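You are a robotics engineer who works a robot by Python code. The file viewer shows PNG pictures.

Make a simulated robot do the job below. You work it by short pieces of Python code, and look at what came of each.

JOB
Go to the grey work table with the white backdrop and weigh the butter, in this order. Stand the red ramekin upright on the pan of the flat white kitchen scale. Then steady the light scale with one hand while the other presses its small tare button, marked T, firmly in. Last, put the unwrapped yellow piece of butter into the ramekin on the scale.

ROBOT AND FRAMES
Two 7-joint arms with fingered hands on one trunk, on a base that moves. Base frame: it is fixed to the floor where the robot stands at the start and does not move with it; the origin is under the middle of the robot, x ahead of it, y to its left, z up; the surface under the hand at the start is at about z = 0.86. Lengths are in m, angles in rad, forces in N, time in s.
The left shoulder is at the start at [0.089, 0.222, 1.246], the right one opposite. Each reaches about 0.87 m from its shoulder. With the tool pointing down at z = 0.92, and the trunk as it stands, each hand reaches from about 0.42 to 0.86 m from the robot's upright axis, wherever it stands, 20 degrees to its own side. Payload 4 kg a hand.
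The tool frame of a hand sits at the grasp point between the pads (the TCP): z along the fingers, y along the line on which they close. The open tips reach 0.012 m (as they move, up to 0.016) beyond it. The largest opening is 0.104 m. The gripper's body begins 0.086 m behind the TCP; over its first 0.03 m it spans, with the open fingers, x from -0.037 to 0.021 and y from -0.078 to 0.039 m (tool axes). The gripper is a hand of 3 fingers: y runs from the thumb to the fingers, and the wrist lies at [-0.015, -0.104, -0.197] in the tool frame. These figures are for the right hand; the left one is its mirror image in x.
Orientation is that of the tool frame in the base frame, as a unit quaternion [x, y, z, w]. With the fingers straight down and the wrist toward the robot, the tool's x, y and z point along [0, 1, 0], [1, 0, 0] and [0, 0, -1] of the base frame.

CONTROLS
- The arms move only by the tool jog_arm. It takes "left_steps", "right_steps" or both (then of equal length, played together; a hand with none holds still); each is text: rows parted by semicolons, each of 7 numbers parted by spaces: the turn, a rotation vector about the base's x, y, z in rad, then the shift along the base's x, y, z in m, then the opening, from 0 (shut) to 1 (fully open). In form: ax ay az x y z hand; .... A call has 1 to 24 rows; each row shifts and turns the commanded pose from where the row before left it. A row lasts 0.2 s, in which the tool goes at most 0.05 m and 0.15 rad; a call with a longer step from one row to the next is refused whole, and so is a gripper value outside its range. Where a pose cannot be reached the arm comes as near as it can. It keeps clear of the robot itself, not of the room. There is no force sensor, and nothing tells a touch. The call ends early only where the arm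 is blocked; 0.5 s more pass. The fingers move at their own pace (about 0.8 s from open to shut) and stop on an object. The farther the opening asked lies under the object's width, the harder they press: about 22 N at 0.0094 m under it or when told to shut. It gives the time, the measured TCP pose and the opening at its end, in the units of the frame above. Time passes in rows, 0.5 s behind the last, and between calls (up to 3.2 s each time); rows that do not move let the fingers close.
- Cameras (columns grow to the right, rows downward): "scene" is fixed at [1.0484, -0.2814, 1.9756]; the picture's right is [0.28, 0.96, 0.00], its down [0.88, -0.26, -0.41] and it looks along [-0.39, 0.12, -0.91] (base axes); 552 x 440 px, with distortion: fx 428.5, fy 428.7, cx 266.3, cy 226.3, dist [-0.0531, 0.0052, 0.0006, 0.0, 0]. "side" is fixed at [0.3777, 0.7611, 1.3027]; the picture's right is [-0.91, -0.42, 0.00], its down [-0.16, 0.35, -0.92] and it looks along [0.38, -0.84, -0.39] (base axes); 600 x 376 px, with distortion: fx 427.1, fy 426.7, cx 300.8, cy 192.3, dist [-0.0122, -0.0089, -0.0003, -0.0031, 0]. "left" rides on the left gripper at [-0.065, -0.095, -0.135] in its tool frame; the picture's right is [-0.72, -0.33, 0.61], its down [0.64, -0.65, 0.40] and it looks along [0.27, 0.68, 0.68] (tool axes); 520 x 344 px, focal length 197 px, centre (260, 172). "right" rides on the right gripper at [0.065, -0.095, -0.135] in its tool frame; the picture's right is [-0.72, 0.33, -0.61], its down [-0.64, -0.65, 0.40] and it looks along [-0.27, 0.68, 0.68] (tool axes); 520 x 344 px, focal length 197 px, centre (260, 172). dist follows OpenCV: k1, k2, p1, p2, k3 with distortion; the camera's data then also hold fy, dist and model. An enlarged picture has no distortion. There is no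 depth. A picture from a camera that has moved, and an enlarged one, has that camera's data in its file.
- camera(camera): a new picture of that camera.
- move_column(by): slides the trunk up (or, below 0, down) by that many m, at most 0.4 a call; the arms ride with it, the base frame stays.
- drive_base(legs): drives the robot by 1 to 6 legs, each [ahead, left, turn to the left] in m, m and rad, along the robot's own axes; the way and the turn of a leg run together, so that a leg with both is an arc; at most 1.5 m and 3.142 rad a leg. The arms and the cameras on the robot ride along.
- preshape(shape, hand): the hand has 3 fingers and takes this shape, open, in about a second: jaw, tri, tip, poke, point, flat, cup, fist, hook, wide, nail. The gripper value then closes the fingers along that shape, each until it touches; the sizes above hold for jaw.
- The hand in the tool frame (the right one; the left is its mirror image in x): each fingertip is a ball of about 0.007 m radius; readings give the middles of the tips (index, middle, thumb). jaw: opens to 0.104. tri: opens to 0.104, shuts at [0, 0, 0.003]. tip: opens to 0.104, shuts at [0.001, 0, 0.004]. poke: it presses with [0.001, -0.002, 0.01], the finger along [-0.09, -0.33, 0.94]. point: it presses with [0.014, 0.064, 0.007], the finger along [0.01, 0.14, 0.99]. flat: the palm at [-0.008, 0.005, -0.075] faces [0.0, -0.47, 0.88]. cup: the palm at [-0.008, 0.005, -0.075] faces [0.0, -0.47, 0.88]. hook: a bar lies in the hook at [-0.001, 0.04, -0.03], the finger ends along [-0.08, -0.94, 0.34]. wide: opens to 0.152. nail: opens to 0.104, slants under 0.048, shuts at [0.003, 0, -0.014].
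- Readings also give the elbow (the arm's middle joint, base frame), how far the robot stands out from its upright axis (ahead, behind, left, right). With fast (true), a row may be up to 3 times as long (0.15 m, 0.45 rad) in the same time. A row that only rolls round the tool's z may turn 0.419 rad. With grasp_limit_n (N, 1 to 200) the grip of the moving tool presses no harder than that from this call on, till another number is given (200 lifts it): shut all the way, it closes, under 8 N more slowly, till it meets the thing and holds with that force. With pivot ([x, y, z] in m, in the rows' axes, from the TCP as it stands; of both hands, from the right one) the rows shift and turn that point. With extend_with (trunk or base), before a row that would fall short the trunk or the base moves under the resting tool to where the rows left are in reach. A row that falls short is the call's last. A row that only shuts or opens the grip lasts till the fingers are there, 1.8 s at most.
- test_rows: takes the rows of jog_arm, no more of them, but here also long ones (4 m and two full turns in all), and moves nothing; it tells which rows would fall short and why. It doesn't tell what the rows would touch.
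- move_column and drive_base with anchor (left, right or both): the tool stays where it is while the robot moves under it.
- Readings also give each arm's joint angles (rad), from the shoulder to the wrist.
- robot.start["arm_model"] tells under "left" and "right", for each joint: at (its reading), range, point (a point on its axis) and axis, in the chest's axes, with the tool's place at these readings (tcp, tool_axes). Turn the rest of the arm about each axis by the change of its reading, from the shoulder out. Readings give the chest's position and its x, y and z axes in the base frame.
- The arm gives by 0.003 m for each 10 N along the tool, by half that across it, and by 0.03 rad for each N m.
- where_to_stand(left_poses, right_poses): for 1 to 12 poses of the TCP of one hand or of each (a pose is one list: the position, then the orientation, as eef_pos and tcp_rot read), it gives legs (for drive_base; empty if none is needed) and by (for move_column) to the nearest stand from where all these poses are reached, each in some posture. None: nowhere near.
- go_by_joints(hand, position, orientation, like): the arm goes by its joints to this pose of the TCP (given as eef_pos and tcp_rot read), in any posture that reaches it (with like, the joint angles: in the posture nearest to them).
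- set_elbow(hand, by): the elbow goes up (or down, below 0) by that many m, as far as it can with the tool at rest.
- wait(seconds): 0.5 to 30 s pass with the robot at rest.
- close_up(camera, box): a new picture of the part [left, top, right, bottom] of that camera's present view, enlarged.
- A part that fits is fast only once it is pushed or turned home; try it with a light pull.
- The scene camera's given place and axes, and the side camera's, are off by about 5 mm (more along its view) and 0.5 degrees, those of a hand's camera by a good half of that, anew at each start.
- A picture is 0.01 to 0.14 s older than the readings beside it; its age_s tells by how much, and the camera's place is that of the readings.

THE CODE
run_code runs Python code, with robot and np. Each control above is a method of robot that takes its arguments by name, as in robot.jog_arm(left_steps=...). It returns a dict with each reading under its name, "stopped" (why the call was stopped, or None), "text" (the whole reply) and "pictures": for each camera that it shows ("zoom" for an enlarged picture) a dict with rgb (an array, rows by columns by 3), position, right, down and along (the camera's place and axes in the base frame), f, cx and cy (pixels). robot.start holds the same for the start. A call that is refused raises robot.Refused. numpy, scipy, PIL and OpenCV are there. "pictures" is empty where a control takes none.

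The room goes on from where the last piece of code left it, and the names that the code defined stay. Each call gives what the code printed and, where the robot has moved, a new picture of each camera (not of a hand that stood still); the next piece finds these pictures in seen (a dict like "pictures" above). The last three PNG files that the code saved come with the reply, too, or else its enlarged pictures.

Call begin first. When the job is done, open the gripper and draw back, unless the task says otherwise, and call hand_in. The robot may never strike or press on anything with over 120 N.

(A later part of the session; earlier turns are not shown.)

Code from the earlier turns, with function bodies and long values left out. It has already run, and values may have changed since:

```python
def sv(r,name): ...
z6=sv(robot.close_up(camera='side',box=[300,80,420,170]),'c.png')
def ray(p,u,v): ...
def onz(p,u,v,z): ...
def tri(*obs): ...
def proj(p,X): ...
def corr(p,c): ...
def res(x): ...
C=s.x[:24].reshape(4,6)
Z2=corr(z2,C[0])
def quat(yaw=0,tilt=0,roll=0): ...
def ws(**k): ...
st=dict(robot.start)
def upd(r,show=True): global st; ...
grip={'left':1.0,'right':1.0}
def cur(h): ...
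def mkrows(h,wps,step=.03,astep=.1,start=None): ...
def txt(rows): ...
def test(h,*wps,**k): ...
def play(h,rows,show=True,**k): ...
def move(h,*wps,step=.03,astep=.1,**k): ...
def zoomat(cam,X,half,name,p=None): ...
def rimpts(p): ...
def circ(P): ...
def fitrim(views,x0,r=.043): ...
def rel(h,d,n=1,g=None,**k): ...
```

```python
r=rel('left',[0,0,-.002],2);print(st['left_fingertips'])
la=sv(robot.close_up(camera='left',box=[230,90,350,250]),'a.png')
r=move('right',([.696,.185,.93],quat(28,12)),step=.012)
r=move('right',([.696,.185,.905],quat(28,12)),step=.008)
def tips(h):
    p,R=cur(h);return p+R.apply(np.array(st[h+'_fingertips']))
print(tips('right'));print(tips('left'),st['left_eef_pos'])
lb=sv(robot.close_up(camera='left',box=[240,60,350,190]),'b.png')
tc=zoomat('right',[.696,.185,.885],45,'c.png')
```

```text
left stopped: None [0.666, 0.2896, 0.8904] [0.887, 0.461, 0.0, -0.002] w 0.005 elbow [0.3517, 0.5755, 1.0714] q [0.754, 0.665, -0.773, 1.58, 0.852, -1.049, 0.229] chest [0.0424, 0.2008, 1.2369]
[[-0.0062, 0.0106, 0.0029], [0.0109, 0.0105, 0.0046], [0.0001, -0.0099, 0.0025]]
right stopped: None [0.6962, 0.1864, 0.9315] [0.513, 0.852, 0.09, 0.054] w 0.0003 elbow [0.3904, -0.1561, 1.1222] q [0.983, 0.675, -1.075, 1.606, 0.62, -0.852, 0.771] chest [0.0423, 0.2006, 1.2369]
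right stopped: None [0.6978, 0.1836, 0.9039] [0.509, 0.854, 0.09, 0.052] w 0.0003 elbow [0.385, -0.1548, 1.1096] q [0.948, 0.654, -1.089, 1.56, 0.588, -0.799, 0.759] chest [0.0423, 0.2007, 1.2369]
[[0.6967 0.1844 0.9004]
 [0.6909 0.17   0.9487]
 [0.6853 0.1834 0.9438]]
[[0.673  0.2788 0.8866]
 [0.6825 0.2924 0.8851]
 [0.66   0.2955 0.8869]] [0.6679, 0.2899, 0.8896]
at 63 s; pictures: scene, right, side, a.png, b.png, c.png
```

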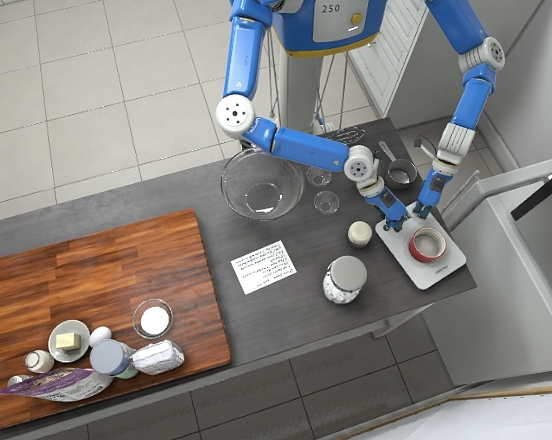

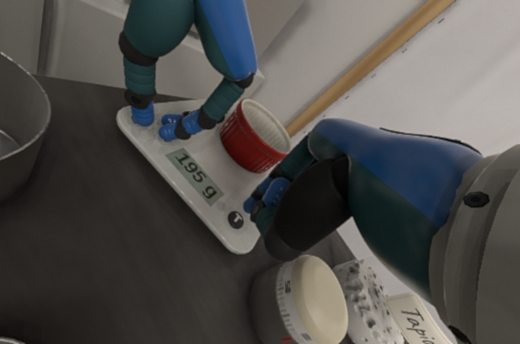

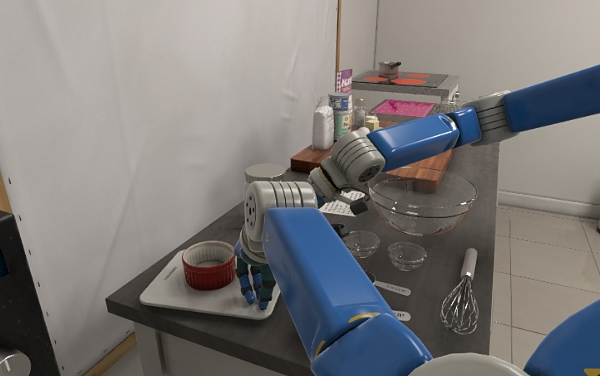

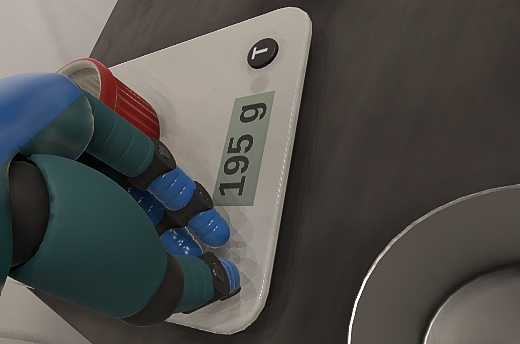

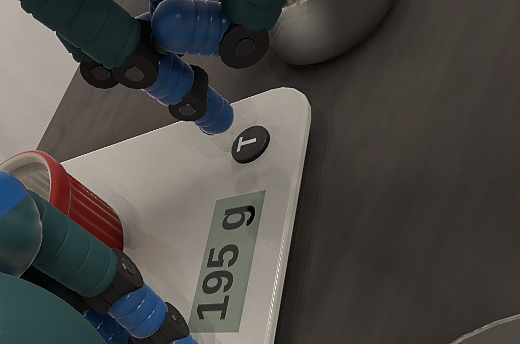

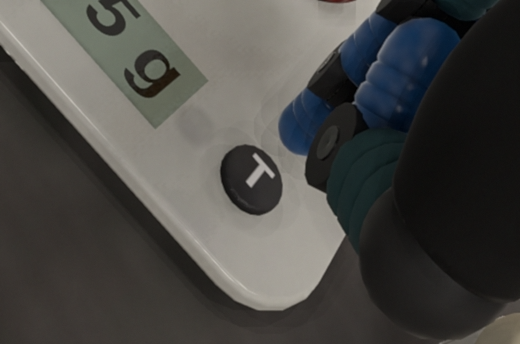

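```python
Xf=tri((lb,217,116),(tc,302,130));Xb=tri((lb,250,143),(tc,253,178));print(Xf,Xb,Xb[0]-Xf[0])
print(proj(lb,tips('right')[0]),proj(tc,tips('right')[0]))
```

```text
(array([0.69  , 0.1885, 0.9072]), array([0.0007, 0.0007])) (array([0.6893, 0.1857, 0.8867]), array([0.0013, 0.0013])) [-0.0007 -0.0028 -0.0205]
[216.0912 118.7295] [306.0115 149.8823]
at 63 s; pictures: none, as the robot has not moved
```

```python
r=rel('right',[-.001,-.0015,-.008],2)
r=rel('right',[0,0,-.005],3)
print(tips('right')[0],st['left_eef_pos'])
lb=sv(robot.close_up(camera='left',box=[240,60,350,190]),'b.png')
tc=zoomat('right',[.696,.185,.885],45,'c.png')
```

```text
right stopped: None [0.6974, 0.1809, 0.8977] [0.51, 0.854, 0.091, 0.054] w 0.0003 elbow [0.3833, -0.1551, 1.1089] q [0.948, 0.66, -1.112, 1.557, 0.578, -0.778, 0.777] chest [0.0422, 0.2007, 1.2365]
right stopped: None [0.6961, 0.1819, 0.8895] [0.509, 0.854, 0.09, 0.052] w 0.0003 elbow [0.3855, -0.1542, 1.1046] q [0.941, 0.653, -1.114, 1.546, 0.569, -0.771, 0.778] chest [0.0426, 0.2004, 1.2365]
[0.695  0.1827 0.886 ] [0.6682, 0.2894, 0.8892]
at 65 s; pictures: scene, right, side, b.png, c.png
```

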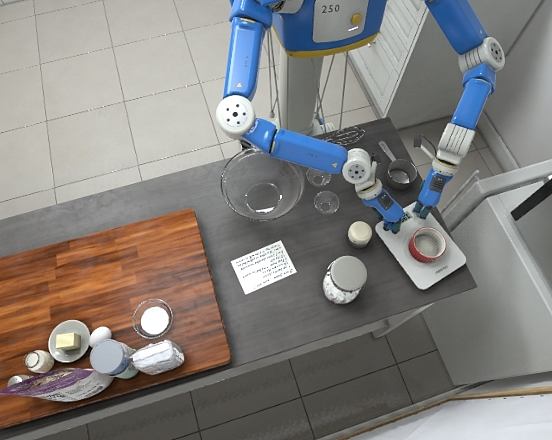

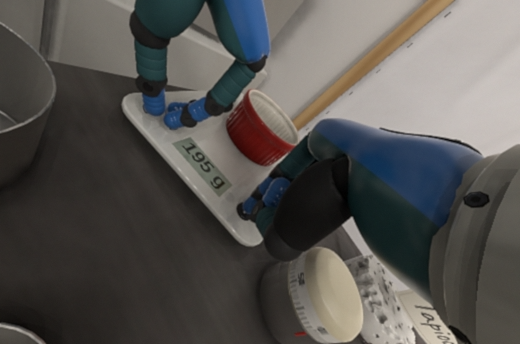

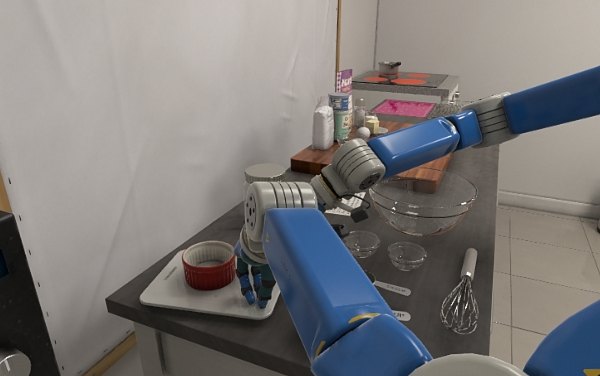

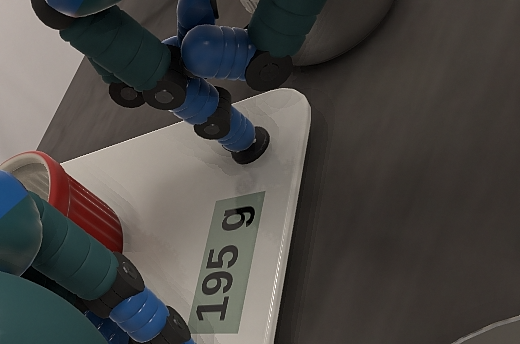

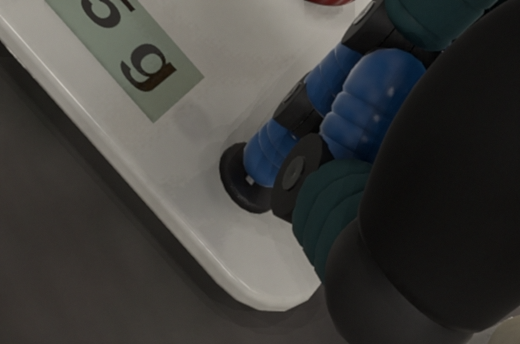

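```python
r=rel('right',[0,0.0005,-.006],3)
print(tips('right')[0],st['right_fingertips'],st['left_eef_pos'])
lb=sv(robot.close_up(camera='left',box=[240,60,350,190]),'b.png')
tc=zoomat('right',[.696,.185,.885],45,'c.png')
```

```text
right stopped: None [0.6959, 0.1839, 0.889] [0.509, 0.854, 0.092, 0.054] w 0.0003 elbow [0.3832, -0.1502, 1.1051] q [0.934, 0.646, -1.114, 1.538, 0.559, -0.764, 0.78] chest [0.0406, 0.1995, 1.2363]
[0.6954 0.1855 0.8866] [[0.0017, -0.0002, 0.0024], [-0.0086, -0.003, -0.0465], [0.0059, -0.0026, -0.0413]] [0.6663, 0.2894, 0.8906]
at 67 s; pictures: scene, side, b.png, c.png
```

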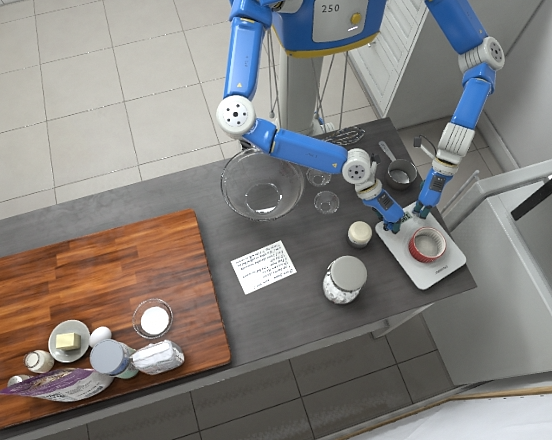

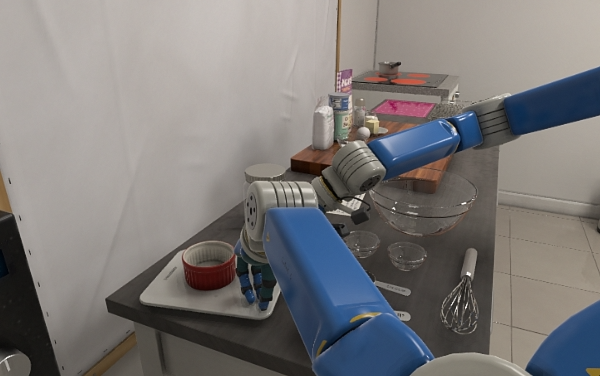

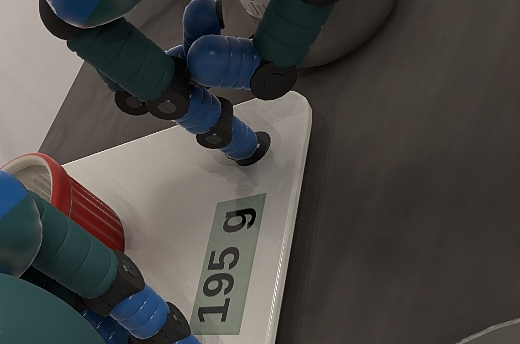

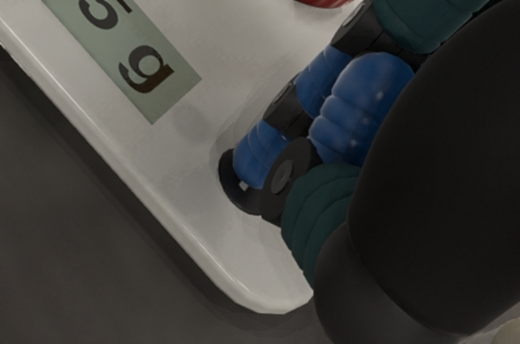

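```python
def both(dl,dr,n):
    r=robot.jog_arm(left_steps=txt([[0,0,0,*(np.array(dl)/n),grip['left']]]*n),right_steps=txt([[0,0,0,*(np.array(dr)/n),grip['right']]]*n))
    upd(r);return r
r=both([0,0,-.003],[0,0,-.005],3)
print(tips('right')[0],st['right_fingertips'],st['left_fingertips'])
lb=sv(robot.close_up(camera='left',box=[240,60,350,190]),'b.png')
tc=zoomat('right',[.696,.22,.885],80,'c.png')
```

```text
stopped: None
left [0.6659, 0.2902, 0.8919] [0.887, 0.462, 0.001, -0.002] 0.0057 elbow [0.3498, 0.5776, 1.0732]
right [0.6955, 0.1839, 0.8891] [0.509, 0.853, 0.094, 0.057] 0.0003 elbow [0.3836, -0.1536, 1.1022]
base [0.0353, 0.2026, 0.0] chest [0.0377, 0.2008, 1.2364] t 67.5
[0.695  0.1855 0.8867] [[0.0017, -0.0002, 0.0024], [-0.0086, -0.003, -0.0465], [0.0059, -0.0026, -0.0413]] [[-0.0061, 0.0098, 0.0039], [0.0113, 0.0102, 0.0041], [0.0008, -0.0119, 0.0023]]
at 68 s; pictures: scene, side, b.png, c.png
```

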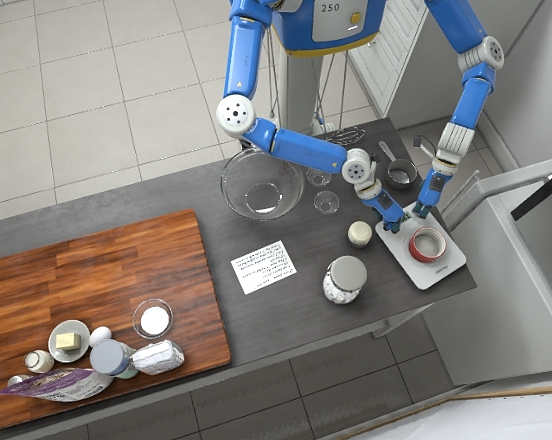

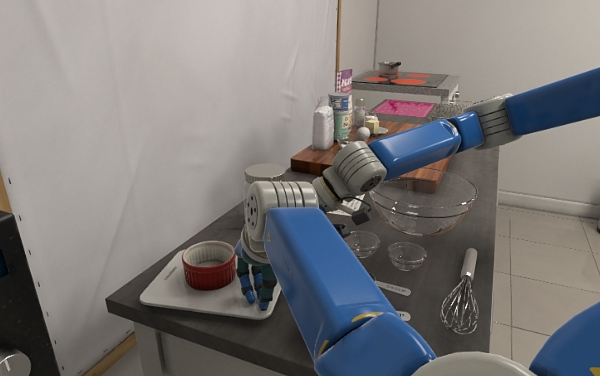

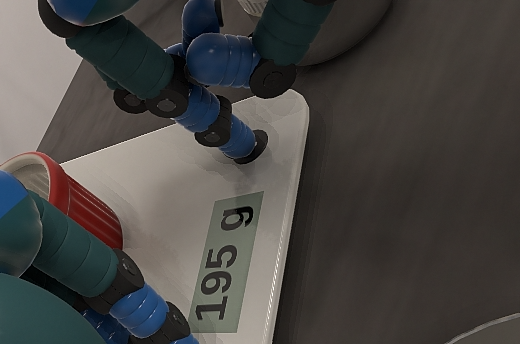

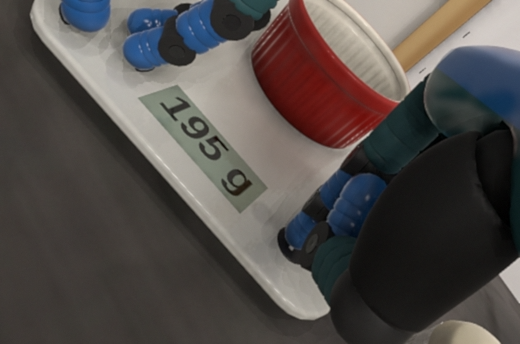

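```python
upd(robot.wait(seconds=1),False)
lb=sv(robot.close_up(camera='left',box=[265,95,335,180]),'a.png')
r=rel('right',[0,0,.02],4)
print(st['left_eef_pos'])
lb2=sv(robot.close_up(camera='left',box=[265,95,335,180]),'b.png')
upd(robot.wait(seconds=1),False)
tc=zoomat('right',[.696,.22,.885],80,'c.png')
```

```text
right stopped: None [0.6964, 0.183, 0.9002] [0.509, 0.854, 0.091, 0.054] w 0.0003 elbow [0.386, -0.1562, 1.1073] q [0.948, 0.658, -1.103, 1.555, 0.585, -0.785, 0.768] chest [0.0394, 0.2019, 1.2364]
[0.6662, 0.2914, 0.8902]
at 72 s; pictures: scene, right, side, a.png, b.png, c.png
```

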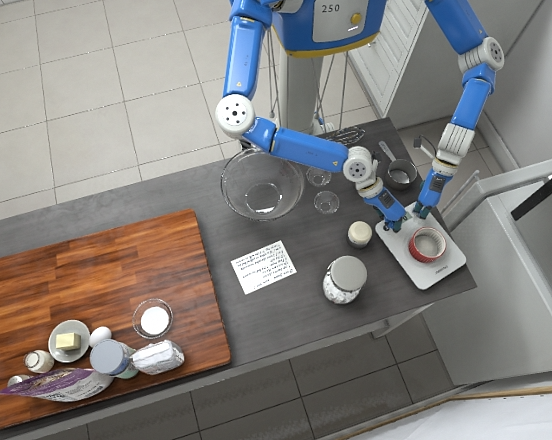

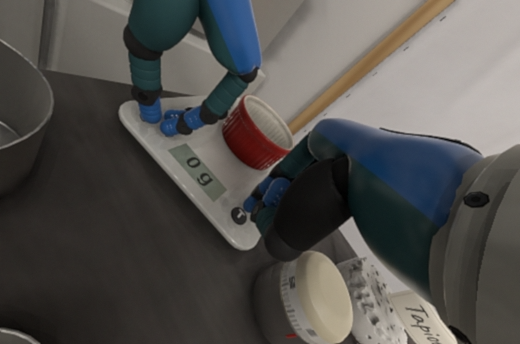

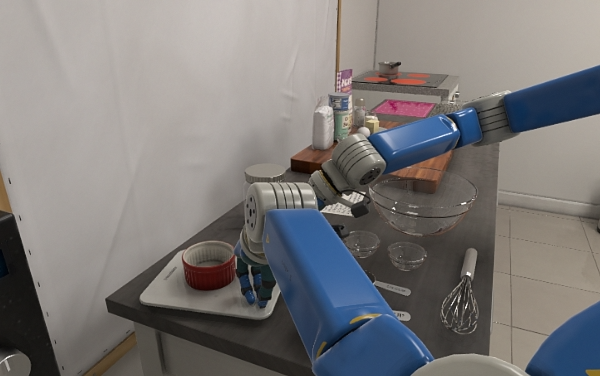

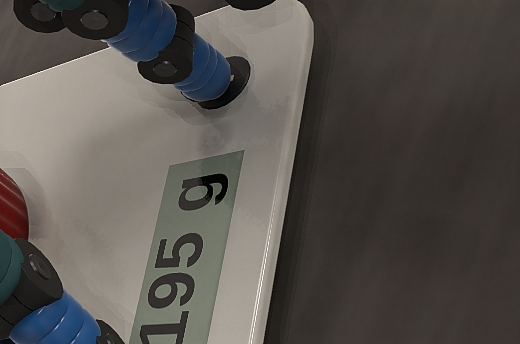

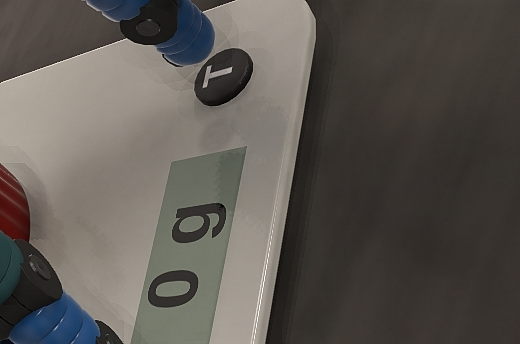

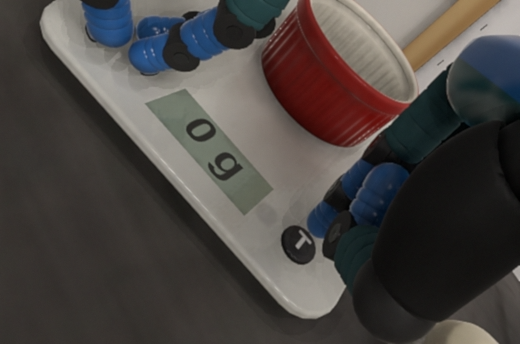

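```python
r=rel('right',[0,0,.09],5)
r=move('right',([.64,.0,1.16],quat(10,5)),step=.03)
r=rel('left',[0,0,.02],4)
r=rel('left',[0,0,.07],3)
r=move('left',([.56,.40,1.16],quat(-15)),step=.03)
_=sv(robot.close_up(camera='side',box=[130,215,310,330]),'c.png')
zs=sv(robot.close_up(camera='scene',box=[360,185,480,300]),'a.png')
```

```text
right stopped: None [0.6947, 0.184, 0.9902] [0.509, 0.854, 0.091, 0.053] w 0.0003 elbow [0.3976, -0.1678, 1.1578] q [1.077, 0.738, -1.052, 1.681, 0.737, -0.929, 0.761] chest [0.0397, 0.2015, 1.2348]
right stopped: None [0.6398, -0.0021, 1.1593] [0.642, 0.765, 0.034, 0.027] w 0.0003 elbow [0.3228, -0.2726, 1.2669] q [1.145, 1.241, -0.778, 1.958, 1.169, -1.3, 0.798] chest [0.0401, 0.1995, 1.2418]
left stopped: None [0.6653, 0.2906, 0.9031] [0.887, 0.462, -0.001, -0.003] w 0.0057 elbow [0.3521, 0.5791, 1.0786] q [0.759, 0.674, -0.766, 1.597, 0.859, -1.066, 0.234] chest [0.0427, 0.2006, 1.2418]
left stopped: None [0.6674, 0.2908, 0.9742] [0.887, 0.462, -0.001, -0.003] w 0.0054 elbow [0.3678, 0.5857, 1.1052] q [0.852, 0.723, -0.7, 1.684, 0.942, -1.211, 0.271] chest [0.043, 0.2005, 1.2347]
left stopped: None [0.5584, 0.4, 1.1571] [0.793, 0.61, 0.0, 0.001] w 0.0054 elbow [0.3163, 0.6741, 1.1916] q [0.86, 1.108, -0.323, 2.169, 1.192, -1.651, 0.721] chest [0.0423, 0.2017, 1.2351]
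at 81 s; pictures: scene, right, left, side, c.png, a.png
```

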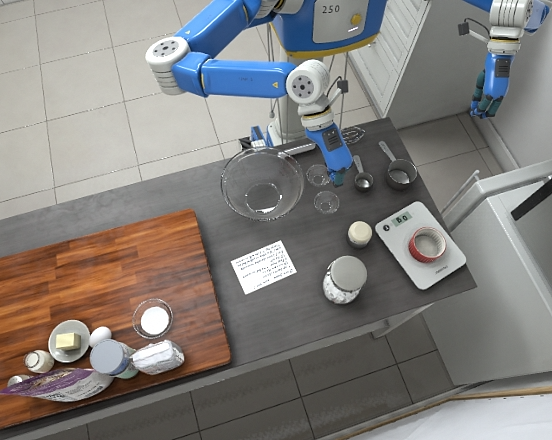

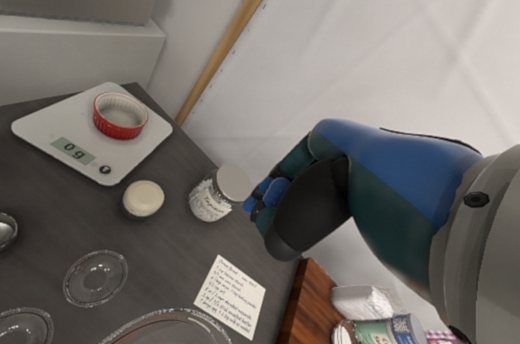

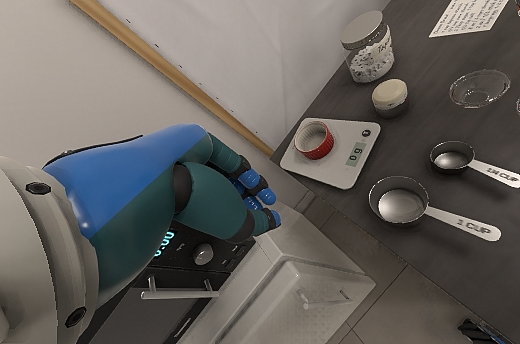

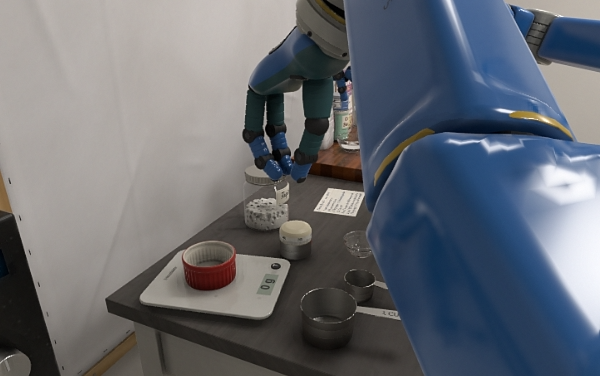

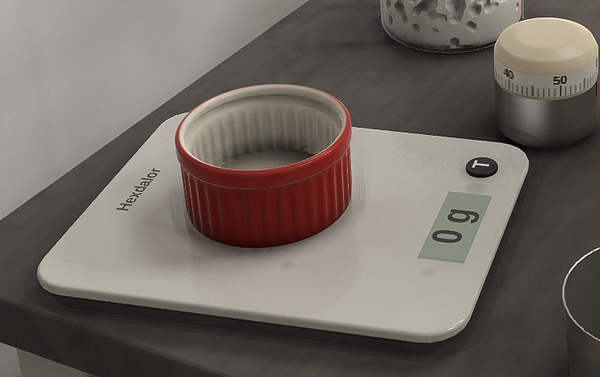

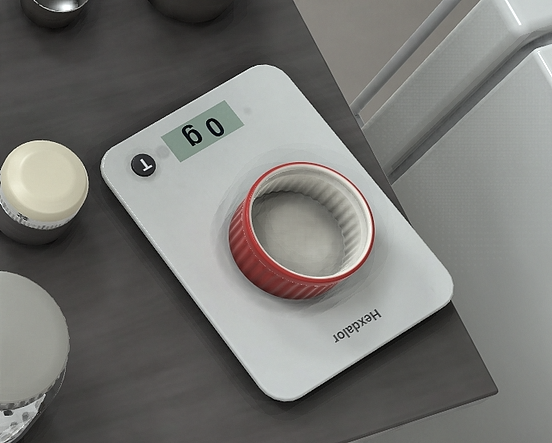

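```python
r=upd(robot.preshape(shape='jaw',hand='right'),False);grip['right']=1.0
r=upd(robot.drive_base(legs=[[-0.04,0,0],[0,-0.58,0]]))
r=move('right',([.64,-.68,1.14],quat(-8.5),.6),step=.03)
ba=zoomat('right',[.772,-.685,.94],26,'a.png')
bb=zoomat('right',[.80,-.685,.98],85,'b.png')
```

```text
stopped: None
left [0.5194, -0.1681, 1.1555] [0.791, 0.612, -0.002, 0.003] 0.0054 elbow [0.2748, 0.1024, 1.1881]
right [0.6063, -0.5687, 1.1586] [0.639, 0.768, 0.031, 0.029] 0.1038 elbow [0.2902, -0.8462, 1.2611]
base [0.0006, -0.3735, 0.001] chest [0.004, -0.3696, 1.2349] t 85.8
right stopped: None [0.6384, -0.6842, 1.1409] [0.757, 0.653, -0.001, -0.001] w 0.0628 elbow [0.2758, -0.8591, 1.261] q [1.117, 1.299, -0.778, 1.745, 1.159, -1.377, 0.834] chest [0.0054, -0.3744, 1.2357]
at 88 s; pictures: scene, right, left, side, a.png, b.png
```

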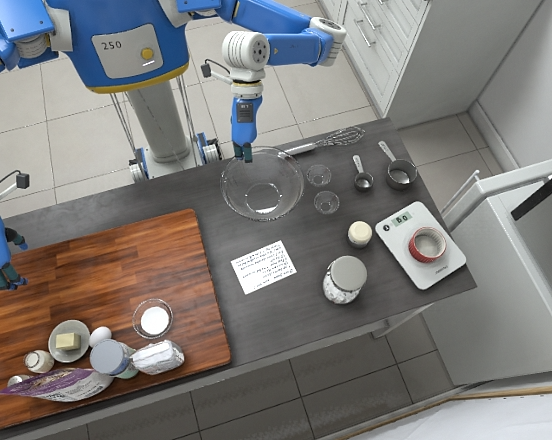

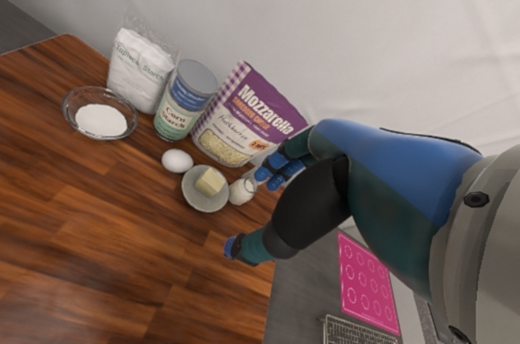

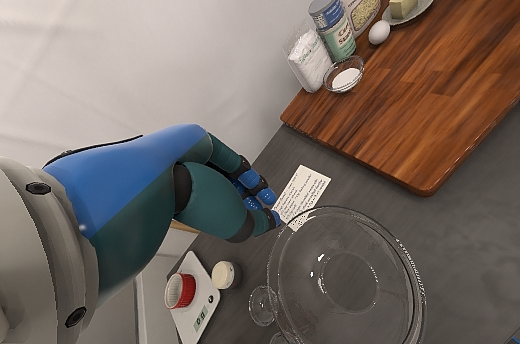

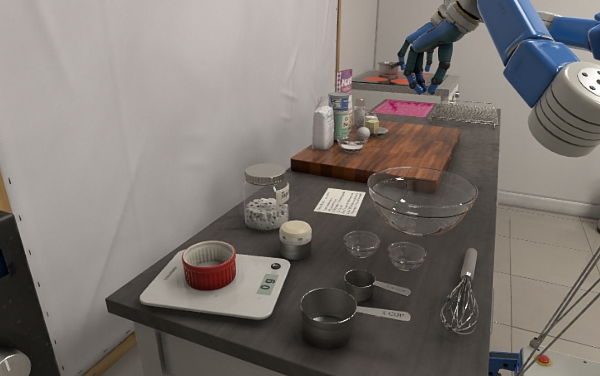

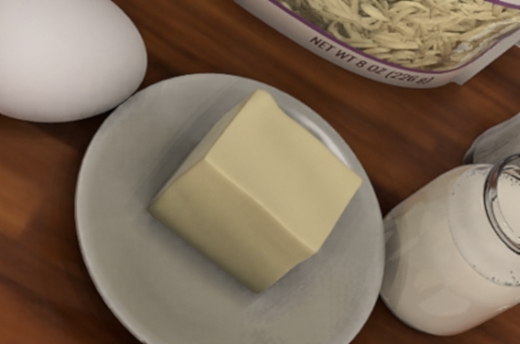

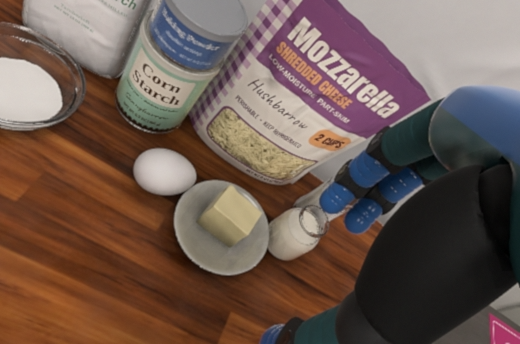

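```python
RP=seen['right']
Z6=corr(z6,C[1])
print('nearL',tri((ba,204,157),(Z2,298,143)))
print('farL',tri((ba,259,90),(Z2,296,199)))
print('farR',tri((ba,361,181),(Z2,218,210)))
print('nearR',tri((ba,315,251),(Z2,220,153)))
print('bottom nearL',tri((ba,148,209),(Z2,328,154)))
print('can lid',tri((RP,197,77),(Z2,440,243),(Z6,211,60)))
print('bottle',tri((bb,313,221),(Z2,109,262),(Z6,347,131)))
print('egg',tri((bb,165,171),(Z2,413,160),(Z6,313,218)))
print('bag TL',tri((RP,241,61),(Z2,318,298)))
for u,v in[(241,61),(275,88),(308,122)]:
    print([onz(RP,u,v,z) for z in(1.08,1.10,1.12)])
print('bag bottom',[onz(bb,u,v,.90) for u,v in[(190,125),(235,168),(275,185)]])
be=sv(robot.close_up(camera='side',box=[325,60,405,150]),'a.png')
bf=sv(robot.close_up(camera='scene',box=[0,310,170,420]),'b.png')
```

```text
nearL (array([ 0.7599, -0.6636,  0.9499]), array([0.0018, 0.0018]))
farL (array([ 0.7899, -0.6683,  0.95  ]), array([0.0021, 0.0021]))
farR (array([ 0.783 , -0.7098,  0.9483]), array([0.0018, 0.0018]))
nearR (array([ 0.7527, -0.7052,  0.9491]), array([0.0016, 0.0016]))
bottom nearL (array([ 0.7595, -0.6633,  0.9088]), array([0.0019, 0.0019]))
can lid (array([ 0.8568, -0.5627,  1.0547]), array([0.0009, 0.0003, 0.0009]))
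bottle (array([ 0.7981, -0.7595,  0.9663]), array([0.0017, 0.0016, 0.0009]))
egg (array([ 0.7812, -0.6118,  0.9255]), array([0.0016, 0.0017, 0.0007]))
bag TL (array([ 0.878 , -0.6018,  1.1151]), array([0.0023, 0.0023]))
[array([ 0.9507, -0.6033,  1.08  ]), array([ 0.9103, -0.6037,  1.1   ]), array([ 0.8698, -0.6041,  1.12  ])]
[array([ 0.9668, -0.69  ,  1.08  ]), array([ 0.9248, -0.6815,  1.1   ]), array([ 0.8827, -0.6729,  1.12  ])]
[array([ 0.9567, -0.7971,  1.08  ]), array([ 0.9157, -0.7776,  1.1   ]), array([ 0.8746, -0.7582,  1.12  ])]
bag bottom [array([ 0.8676, -0.6082,  0.9   ]), array([ 0.8516, -0.6756,  0.9   ]), array([ 0.864 , -0.7288,  0.9   ])]
at 88 s; pictures: a.png, b.png
```

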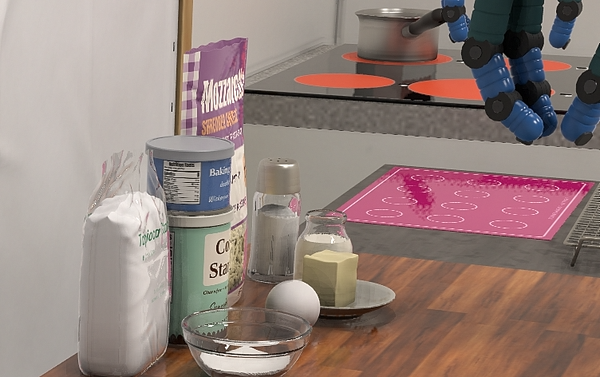

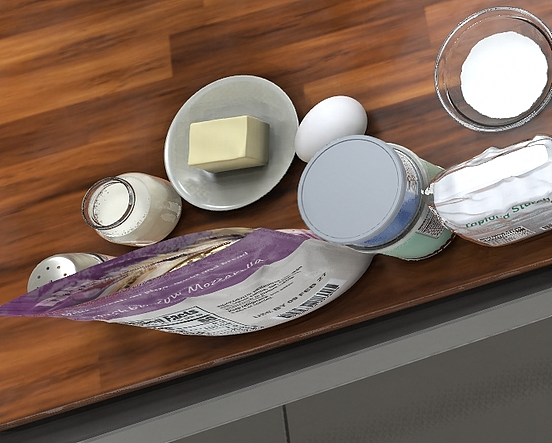

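```python
test('right',([.68,-.685,1.02],quat(-9.3)),([.7714,-.686,1.0],quat(-9.3)),([.7714,-.686,.942],quat(-9.3)))
r=move('right',([.68,-.683,1.02],quat(-9.3),.52),([.768,-.685,.99],quat(-9.3),.52),step=.02)
bc=zoomat('right',[.772,-.686,.945],45,'a.png')
be=sv(robot.close_up(camera='side',box=[325,70,405,150]),'b.png')
bf=sv(robot.close_up(camera='scene',box=[0,290,150,410]),'c.png')
```

```text
every row is in reach
right fingertips at the last pose, as now bent (base frame): [[0.809, -0.686, 0.938], [0.806, -0.703, 0.938], [0.732, -0.679, 0.939]]
right stopped: None [0.7685, -0.6835, 0.9894] [0.763, 0.646, 0.004, 0.0] w 0.0539 elbow [0.3498, -0.7732, 1.184] q [1.089, 0.874, -0.908, 1.098, 0.949, -1.047, 0.644] chest [0.0045, -0.3731, 1.2406]
at 91 s; pictures: scene, right, side, a.png, b.png, c.png
```

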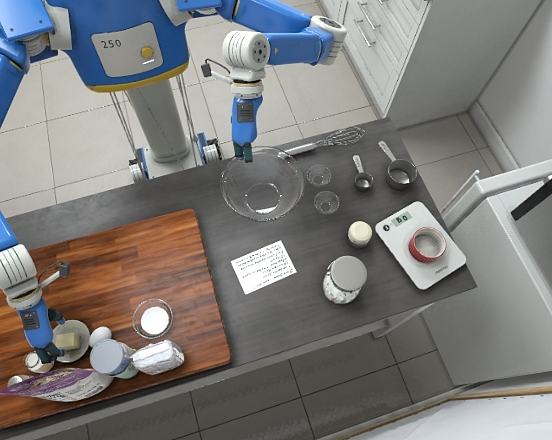

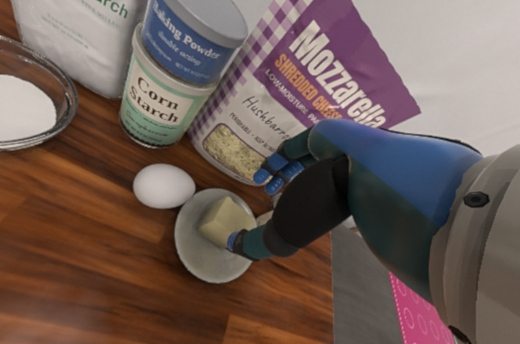

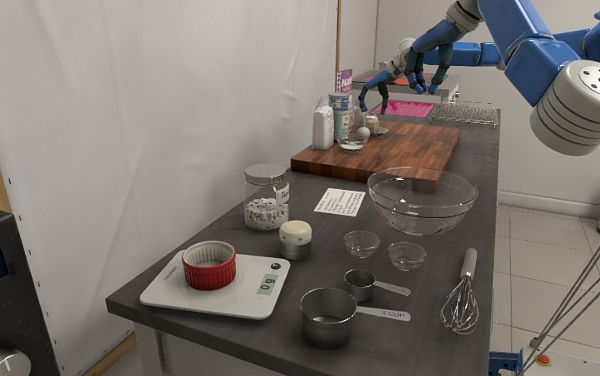

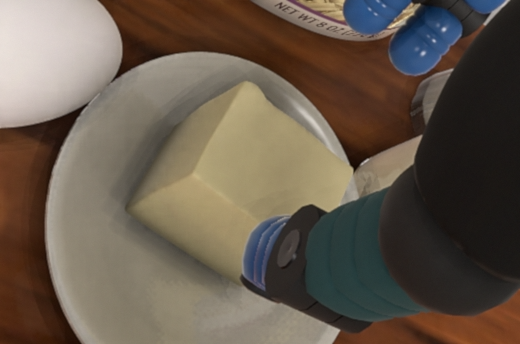

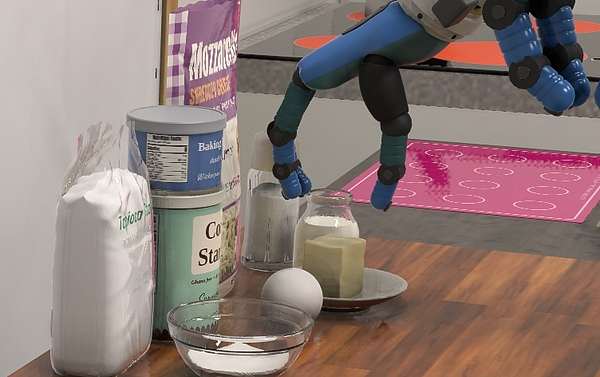

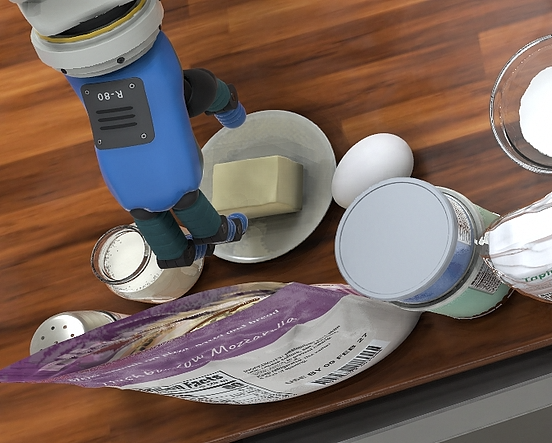

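```python
cs=[onz(bc,u,v,.949) for u,v in[(194,173),(246,81),(355,170)]];print(cs,(cs[0]+cs[2])/2)
print(tri((ba,204,157),(bc,194,173)),tri((ba,259,90),(bc,246,81)),tri((ba,361,181),(bc,355,170)))
c=(cs[0]+cs[2])/2
c=(c+np.array([.7714,-.6867,.949]))/2;print(c)
r=move('right',([c[0],c[1]+.0015,.965],quat(-9.3),.52),step=.01)
r=rel('right',[0,0,.9415-st['right_eef_pos'][2]],3)
print(tips('right'))
bd=zoomat('right',[.772,-.686,.945],55,'a.png')
be=sv(robot.close_up(camera='side',box=[335,90,405,145]),'b.png')
bf=sv(robot.close_up(camera='scene',box=[10,300,130,400]),'c.png')
```

```text
[array([ 0.7614, -0.666 ,  0.949 ]), array([ 0.7922, -0.6706,  0.949 ]), array([ 0.7844, -0.7123,  0.949 ])] [ 0.7729 -0.6891  0.949 ]
(array([ 0.7608, -0.6655,  0.9499]), array([0.0002, 0.0002])) (array([ 0.7931, -0.6711,  0.9472]), array([0.0003, 0.0003])) (array([ 0.7834, -0.7115,  0.9497]), array([0.0006, 0.0006]))
[ 0.7721 -0.6879  0.949 ]
right stopped: None [0.7709, -0.6866, 0.9649] [0.763, 0.646, -0.002, -0.001] w 0.0539 elbow [0.3532, -0.7684, 1.1775] q [1.072, 0.841, -0.915, 1.042, 0.939, -1.011, 0.623] chest [0.005, -0.3731, 1.2406]
right stopped: None [0.7699, -0.6864, 0.9415] [0.763, 0.646, -0.002, -0.001] w 0.0539 elbow [0.3536, -0.7627, 1.169] q [1.045, 0.815, -0.92, 1.012, 0.92, -0.97, 0.625] chest [0.0048, -0.3735, 1.2397]
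[[ 0.8038 -0.686   0.938 ]
 [ 0.8019 -0.7026  0.9376]
 [ 0.7357 -0.6809  0.9381]]
at 93 s; pictures: scene, right, side, a.png, b.png, c.png
```

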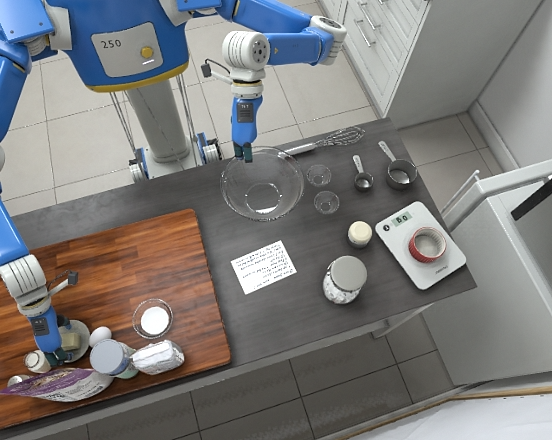

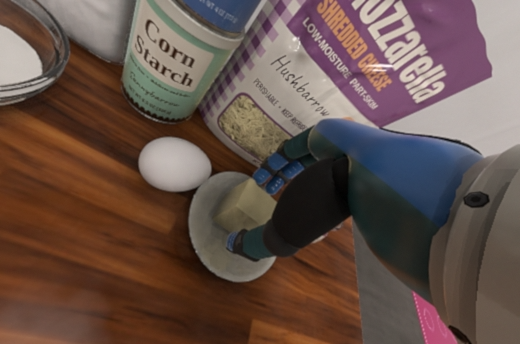

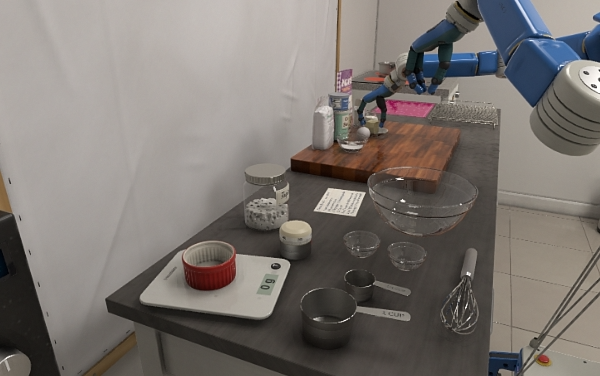

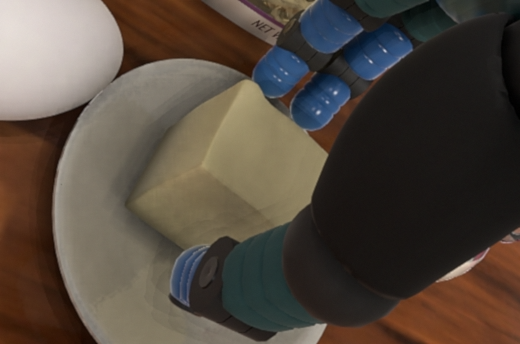

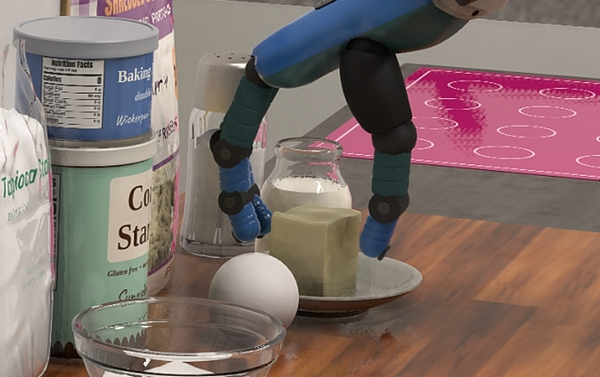

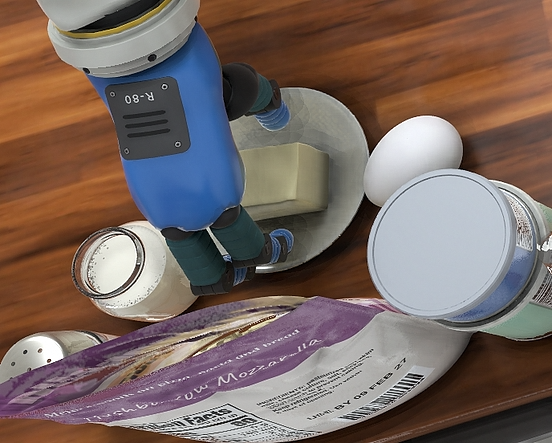

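```python
r=rel('right',[.002,0,-.001],1)
r=play('right',[[0,0,0,0,0,0,.40],[0,0,0,0,0,0,0],[0,0,0,0,0,0,0],[0,0,0,0,0,0,0]],grasp_limit_n=7)
print(tips('right'));g0=np.array(st['right_eef_pos'])
b0=sv(robot.close_up(camera='right',box=[180,145,330,255]),'a.png')
r=rel('right',[0,0,.02],5)
print(tips('right'))
b1=sv(robot.close_up(camera='right',box=[180,145,330,255]),'b.png')
be=sv(robot.close_up(camera='side',box=[335,90,405,145]),'c.png')
```

```text
right stopped: None [0.7725, -0.6846, 0.9402] [0.762, 0.647, -0.002, -0.001] w 0.0539 elbow [0.3541, -0.7619, 1.1646] q [1.049, 0.808, -0.92, 1.002, 0.92, -0.969, 0.62] chest [0.0049, -0.3733, 1.2397]
right stopped: None [0.7735, -0.6856, 0.9424] [0.763, 0.646, -0.003, -0.001] w 0.0237 elbow [0.3541, -0.7619, 1.1646] q [1.051, 0.808, -0.92, 0.998, 0.92, -0.969, 0.618] chest [0.0043, -0.3733, 1.2397]
[[ 0.7924 -0.6834  0.9383]
 [ 0.7876 -0.699   0.9365]
 [ 0.7478 -0.6802  0.939 ]]
right stopped: None [0.7719, -0.6871, 0.9611] [0.763, 0.646, -0.002, -0.001] w 0.0228 elbow [0.3554, -0.7652, 1.1762] q [1.068, 0.829, -0.908, 1.026, 0.93, -1.005, 0.614] chest [0.0047, -0.3735, 1.2397]
[[ 0.7891 -0.6826  0.957 ]
 [ 0.787  -0.701   0.957 ]
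 [ 0.7495 -0.6832  0.9582]]
at 97 s; pictures: scene, right, side, a.png, b.png, c.png
```

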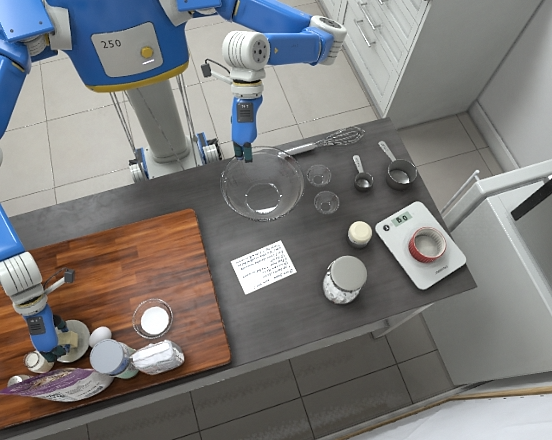

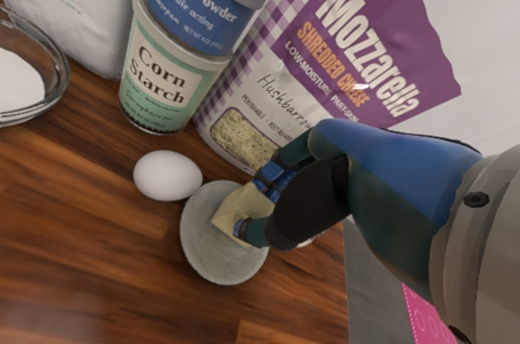

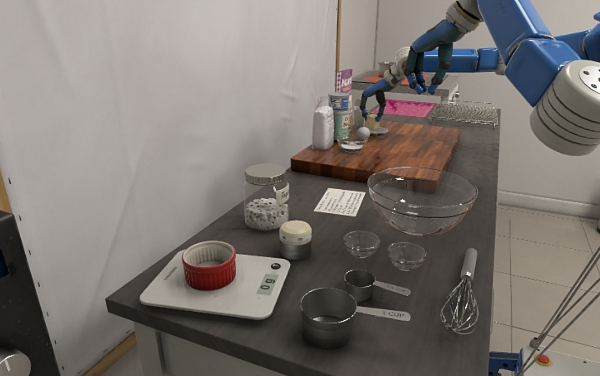

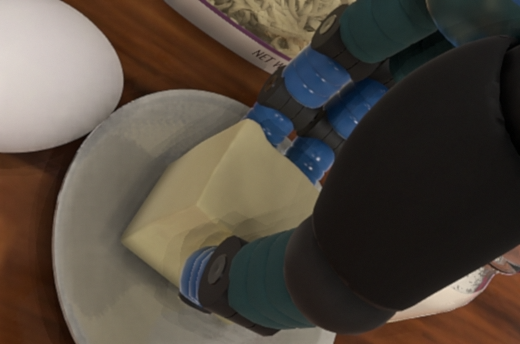

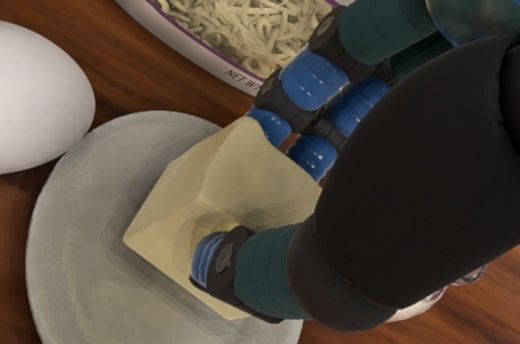

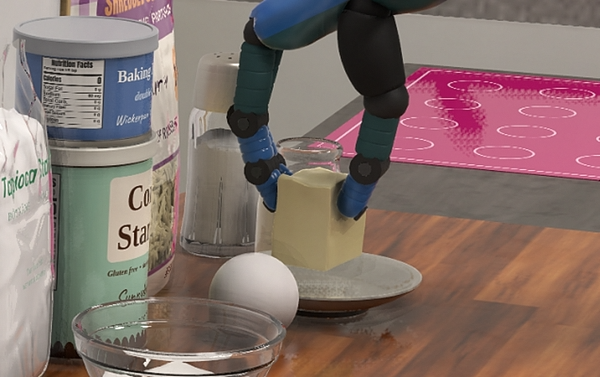

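```python
r=play('right',[[0,0,0,0,0,0,0]]*4,grasp_limit_n=3)
print(st['right_fingertips'])
b0=sv(robot.close_up(camera='right',box=[180,145,330,255]),'a.png')
r=rel('right',[-.005,0,.012],5)
print(st['right_fingertips'])
b1=sv(robot.close_up(camera='right',box=[180,145,330,255]),'b.png')
be=sv(robot.close_up(camera='side',box=[335,90,405,145]),'c.png')
```

```text
right stopped: None [0.7722, -0.6868, 0.9621] [0.763, 0.646, -0.002, -0.001] w 0.0198 elbow [0.3532, -0.7633, 1.1772] q [1.07, 0.827, -0.906, 1.023, 0.932, -1.005, 0.613] chest [0.0049, -0.3735, 1.2397]
[[0.0062, 0.0155, 0.0045], [-0.0114, 0.0162, 0.0036], [-0.0002, -0.022, 0.0042]]
right stopped: None [0.7678, -0.6873, 0.9719] [0.763, 0.646, -0.002, -0.001] w 0.0198 elbow [0.3512, -0.7725, 1.1786] q [1.07, 0.852, -0.897, 1.066, 0.934, -1.033, 0.625] chest [0.0048, -0.3735, 1.2397]
[[0.0062, 0.0155, 0.0045], [-0.0114, 0.0162, 0.0036], [-0.0002, -0.022, 0.0042]]
at 101 s; pictures: scene, right, side, a.png, b.png, c.png
```

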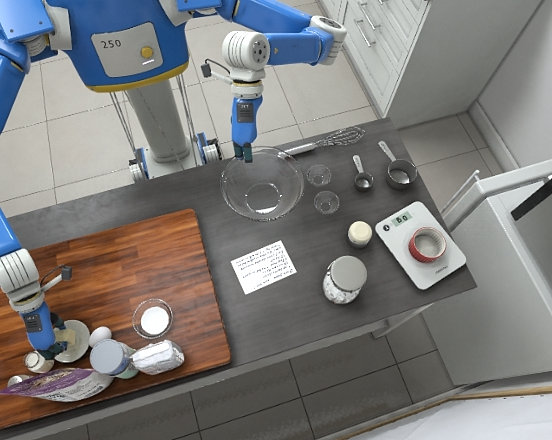

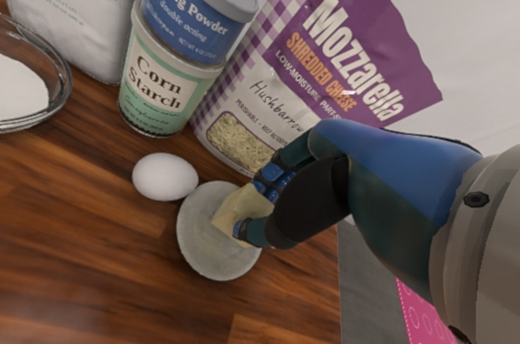

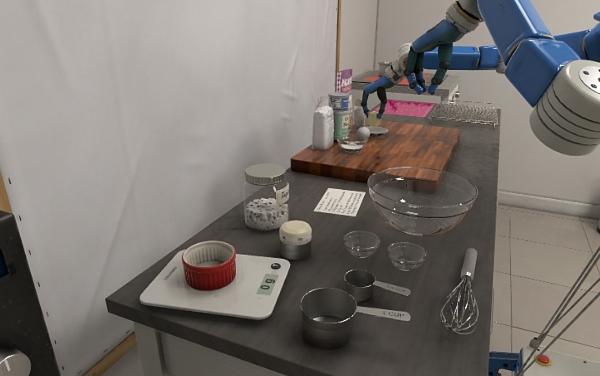

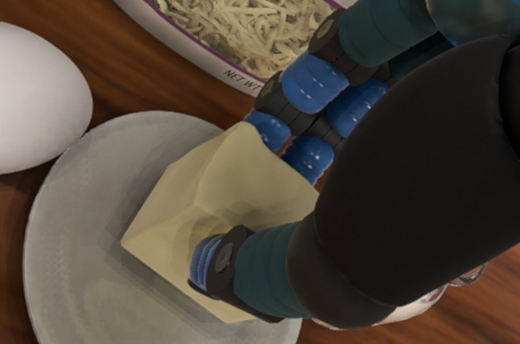

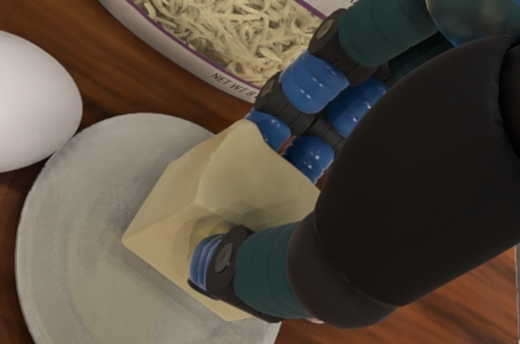

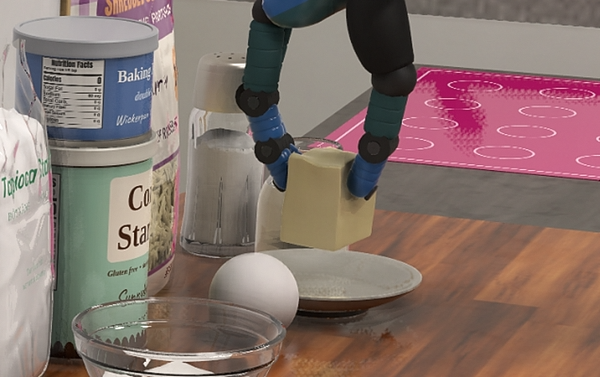

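```python
r=move('right',([.755,-.686,1.01],quat(-9.3)),([.66,-.66,1.07],quat(-3)),([.64,-.56,1.09],quat(8)),step=.02,astep=.06)
print(st['right_fingertips'])
b0=sv(robot.close_up(camera='right',box=[180,145,330,255]),'a.png')
if st['right_grip_width']>.016:
    r=upd(robot.drive_base(legs=[[0,0.575,0],[0.035,0,0]]))
    print(st['right_fingertips'])
    b1=sv(robot.close_up(camera='right',box=[180,145,330,255]),'b.png')
bf=sv(robot.close_up(camera='scene',box=[10,300,130,400]),'c.png')
```

```text
right stopped: None [0.6393, -0.5589, 1.0901] [0.656, 0.755, 0.0, 0.001] w 0.0197 elbow [0.3177, -0.8195, 1.224] q [1.1, 1.07, -0.829, 1.799, 1.056, -1.318, 0.784] chest [0.0044, -0.3734, 1.2394]
[[0.0062, 0.0155, 0.0045], [-0.0114, 0.0162, 0.0036], [-0.0002, -0.022, 0.0042]]
stopped: None
left [0.5517, 0.3907, 1.155] [0.79, 0.613, -0.002, 0.0] 0.0054 elbow [0.3005, 0.6632, 1.1925]
right [0.6734, 0.0028, 1.0886] [0.654, 0.757, -0.001, -0.001] 0.0197 elbow [0.3516, -0.2553, 1.223]
base [0.0274, 0.1882, 0.009] chest [0.0391, 0.186, 1.2386] t 108.5
[[0.0062, 0.0155, 0.0045], [-0.0114, 0.0162, 0.0036], [-0.0002, -0.022, 0.0042]]
at 109 s; pictures: scene, right, left, side, a.png, b.png, c.png
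```

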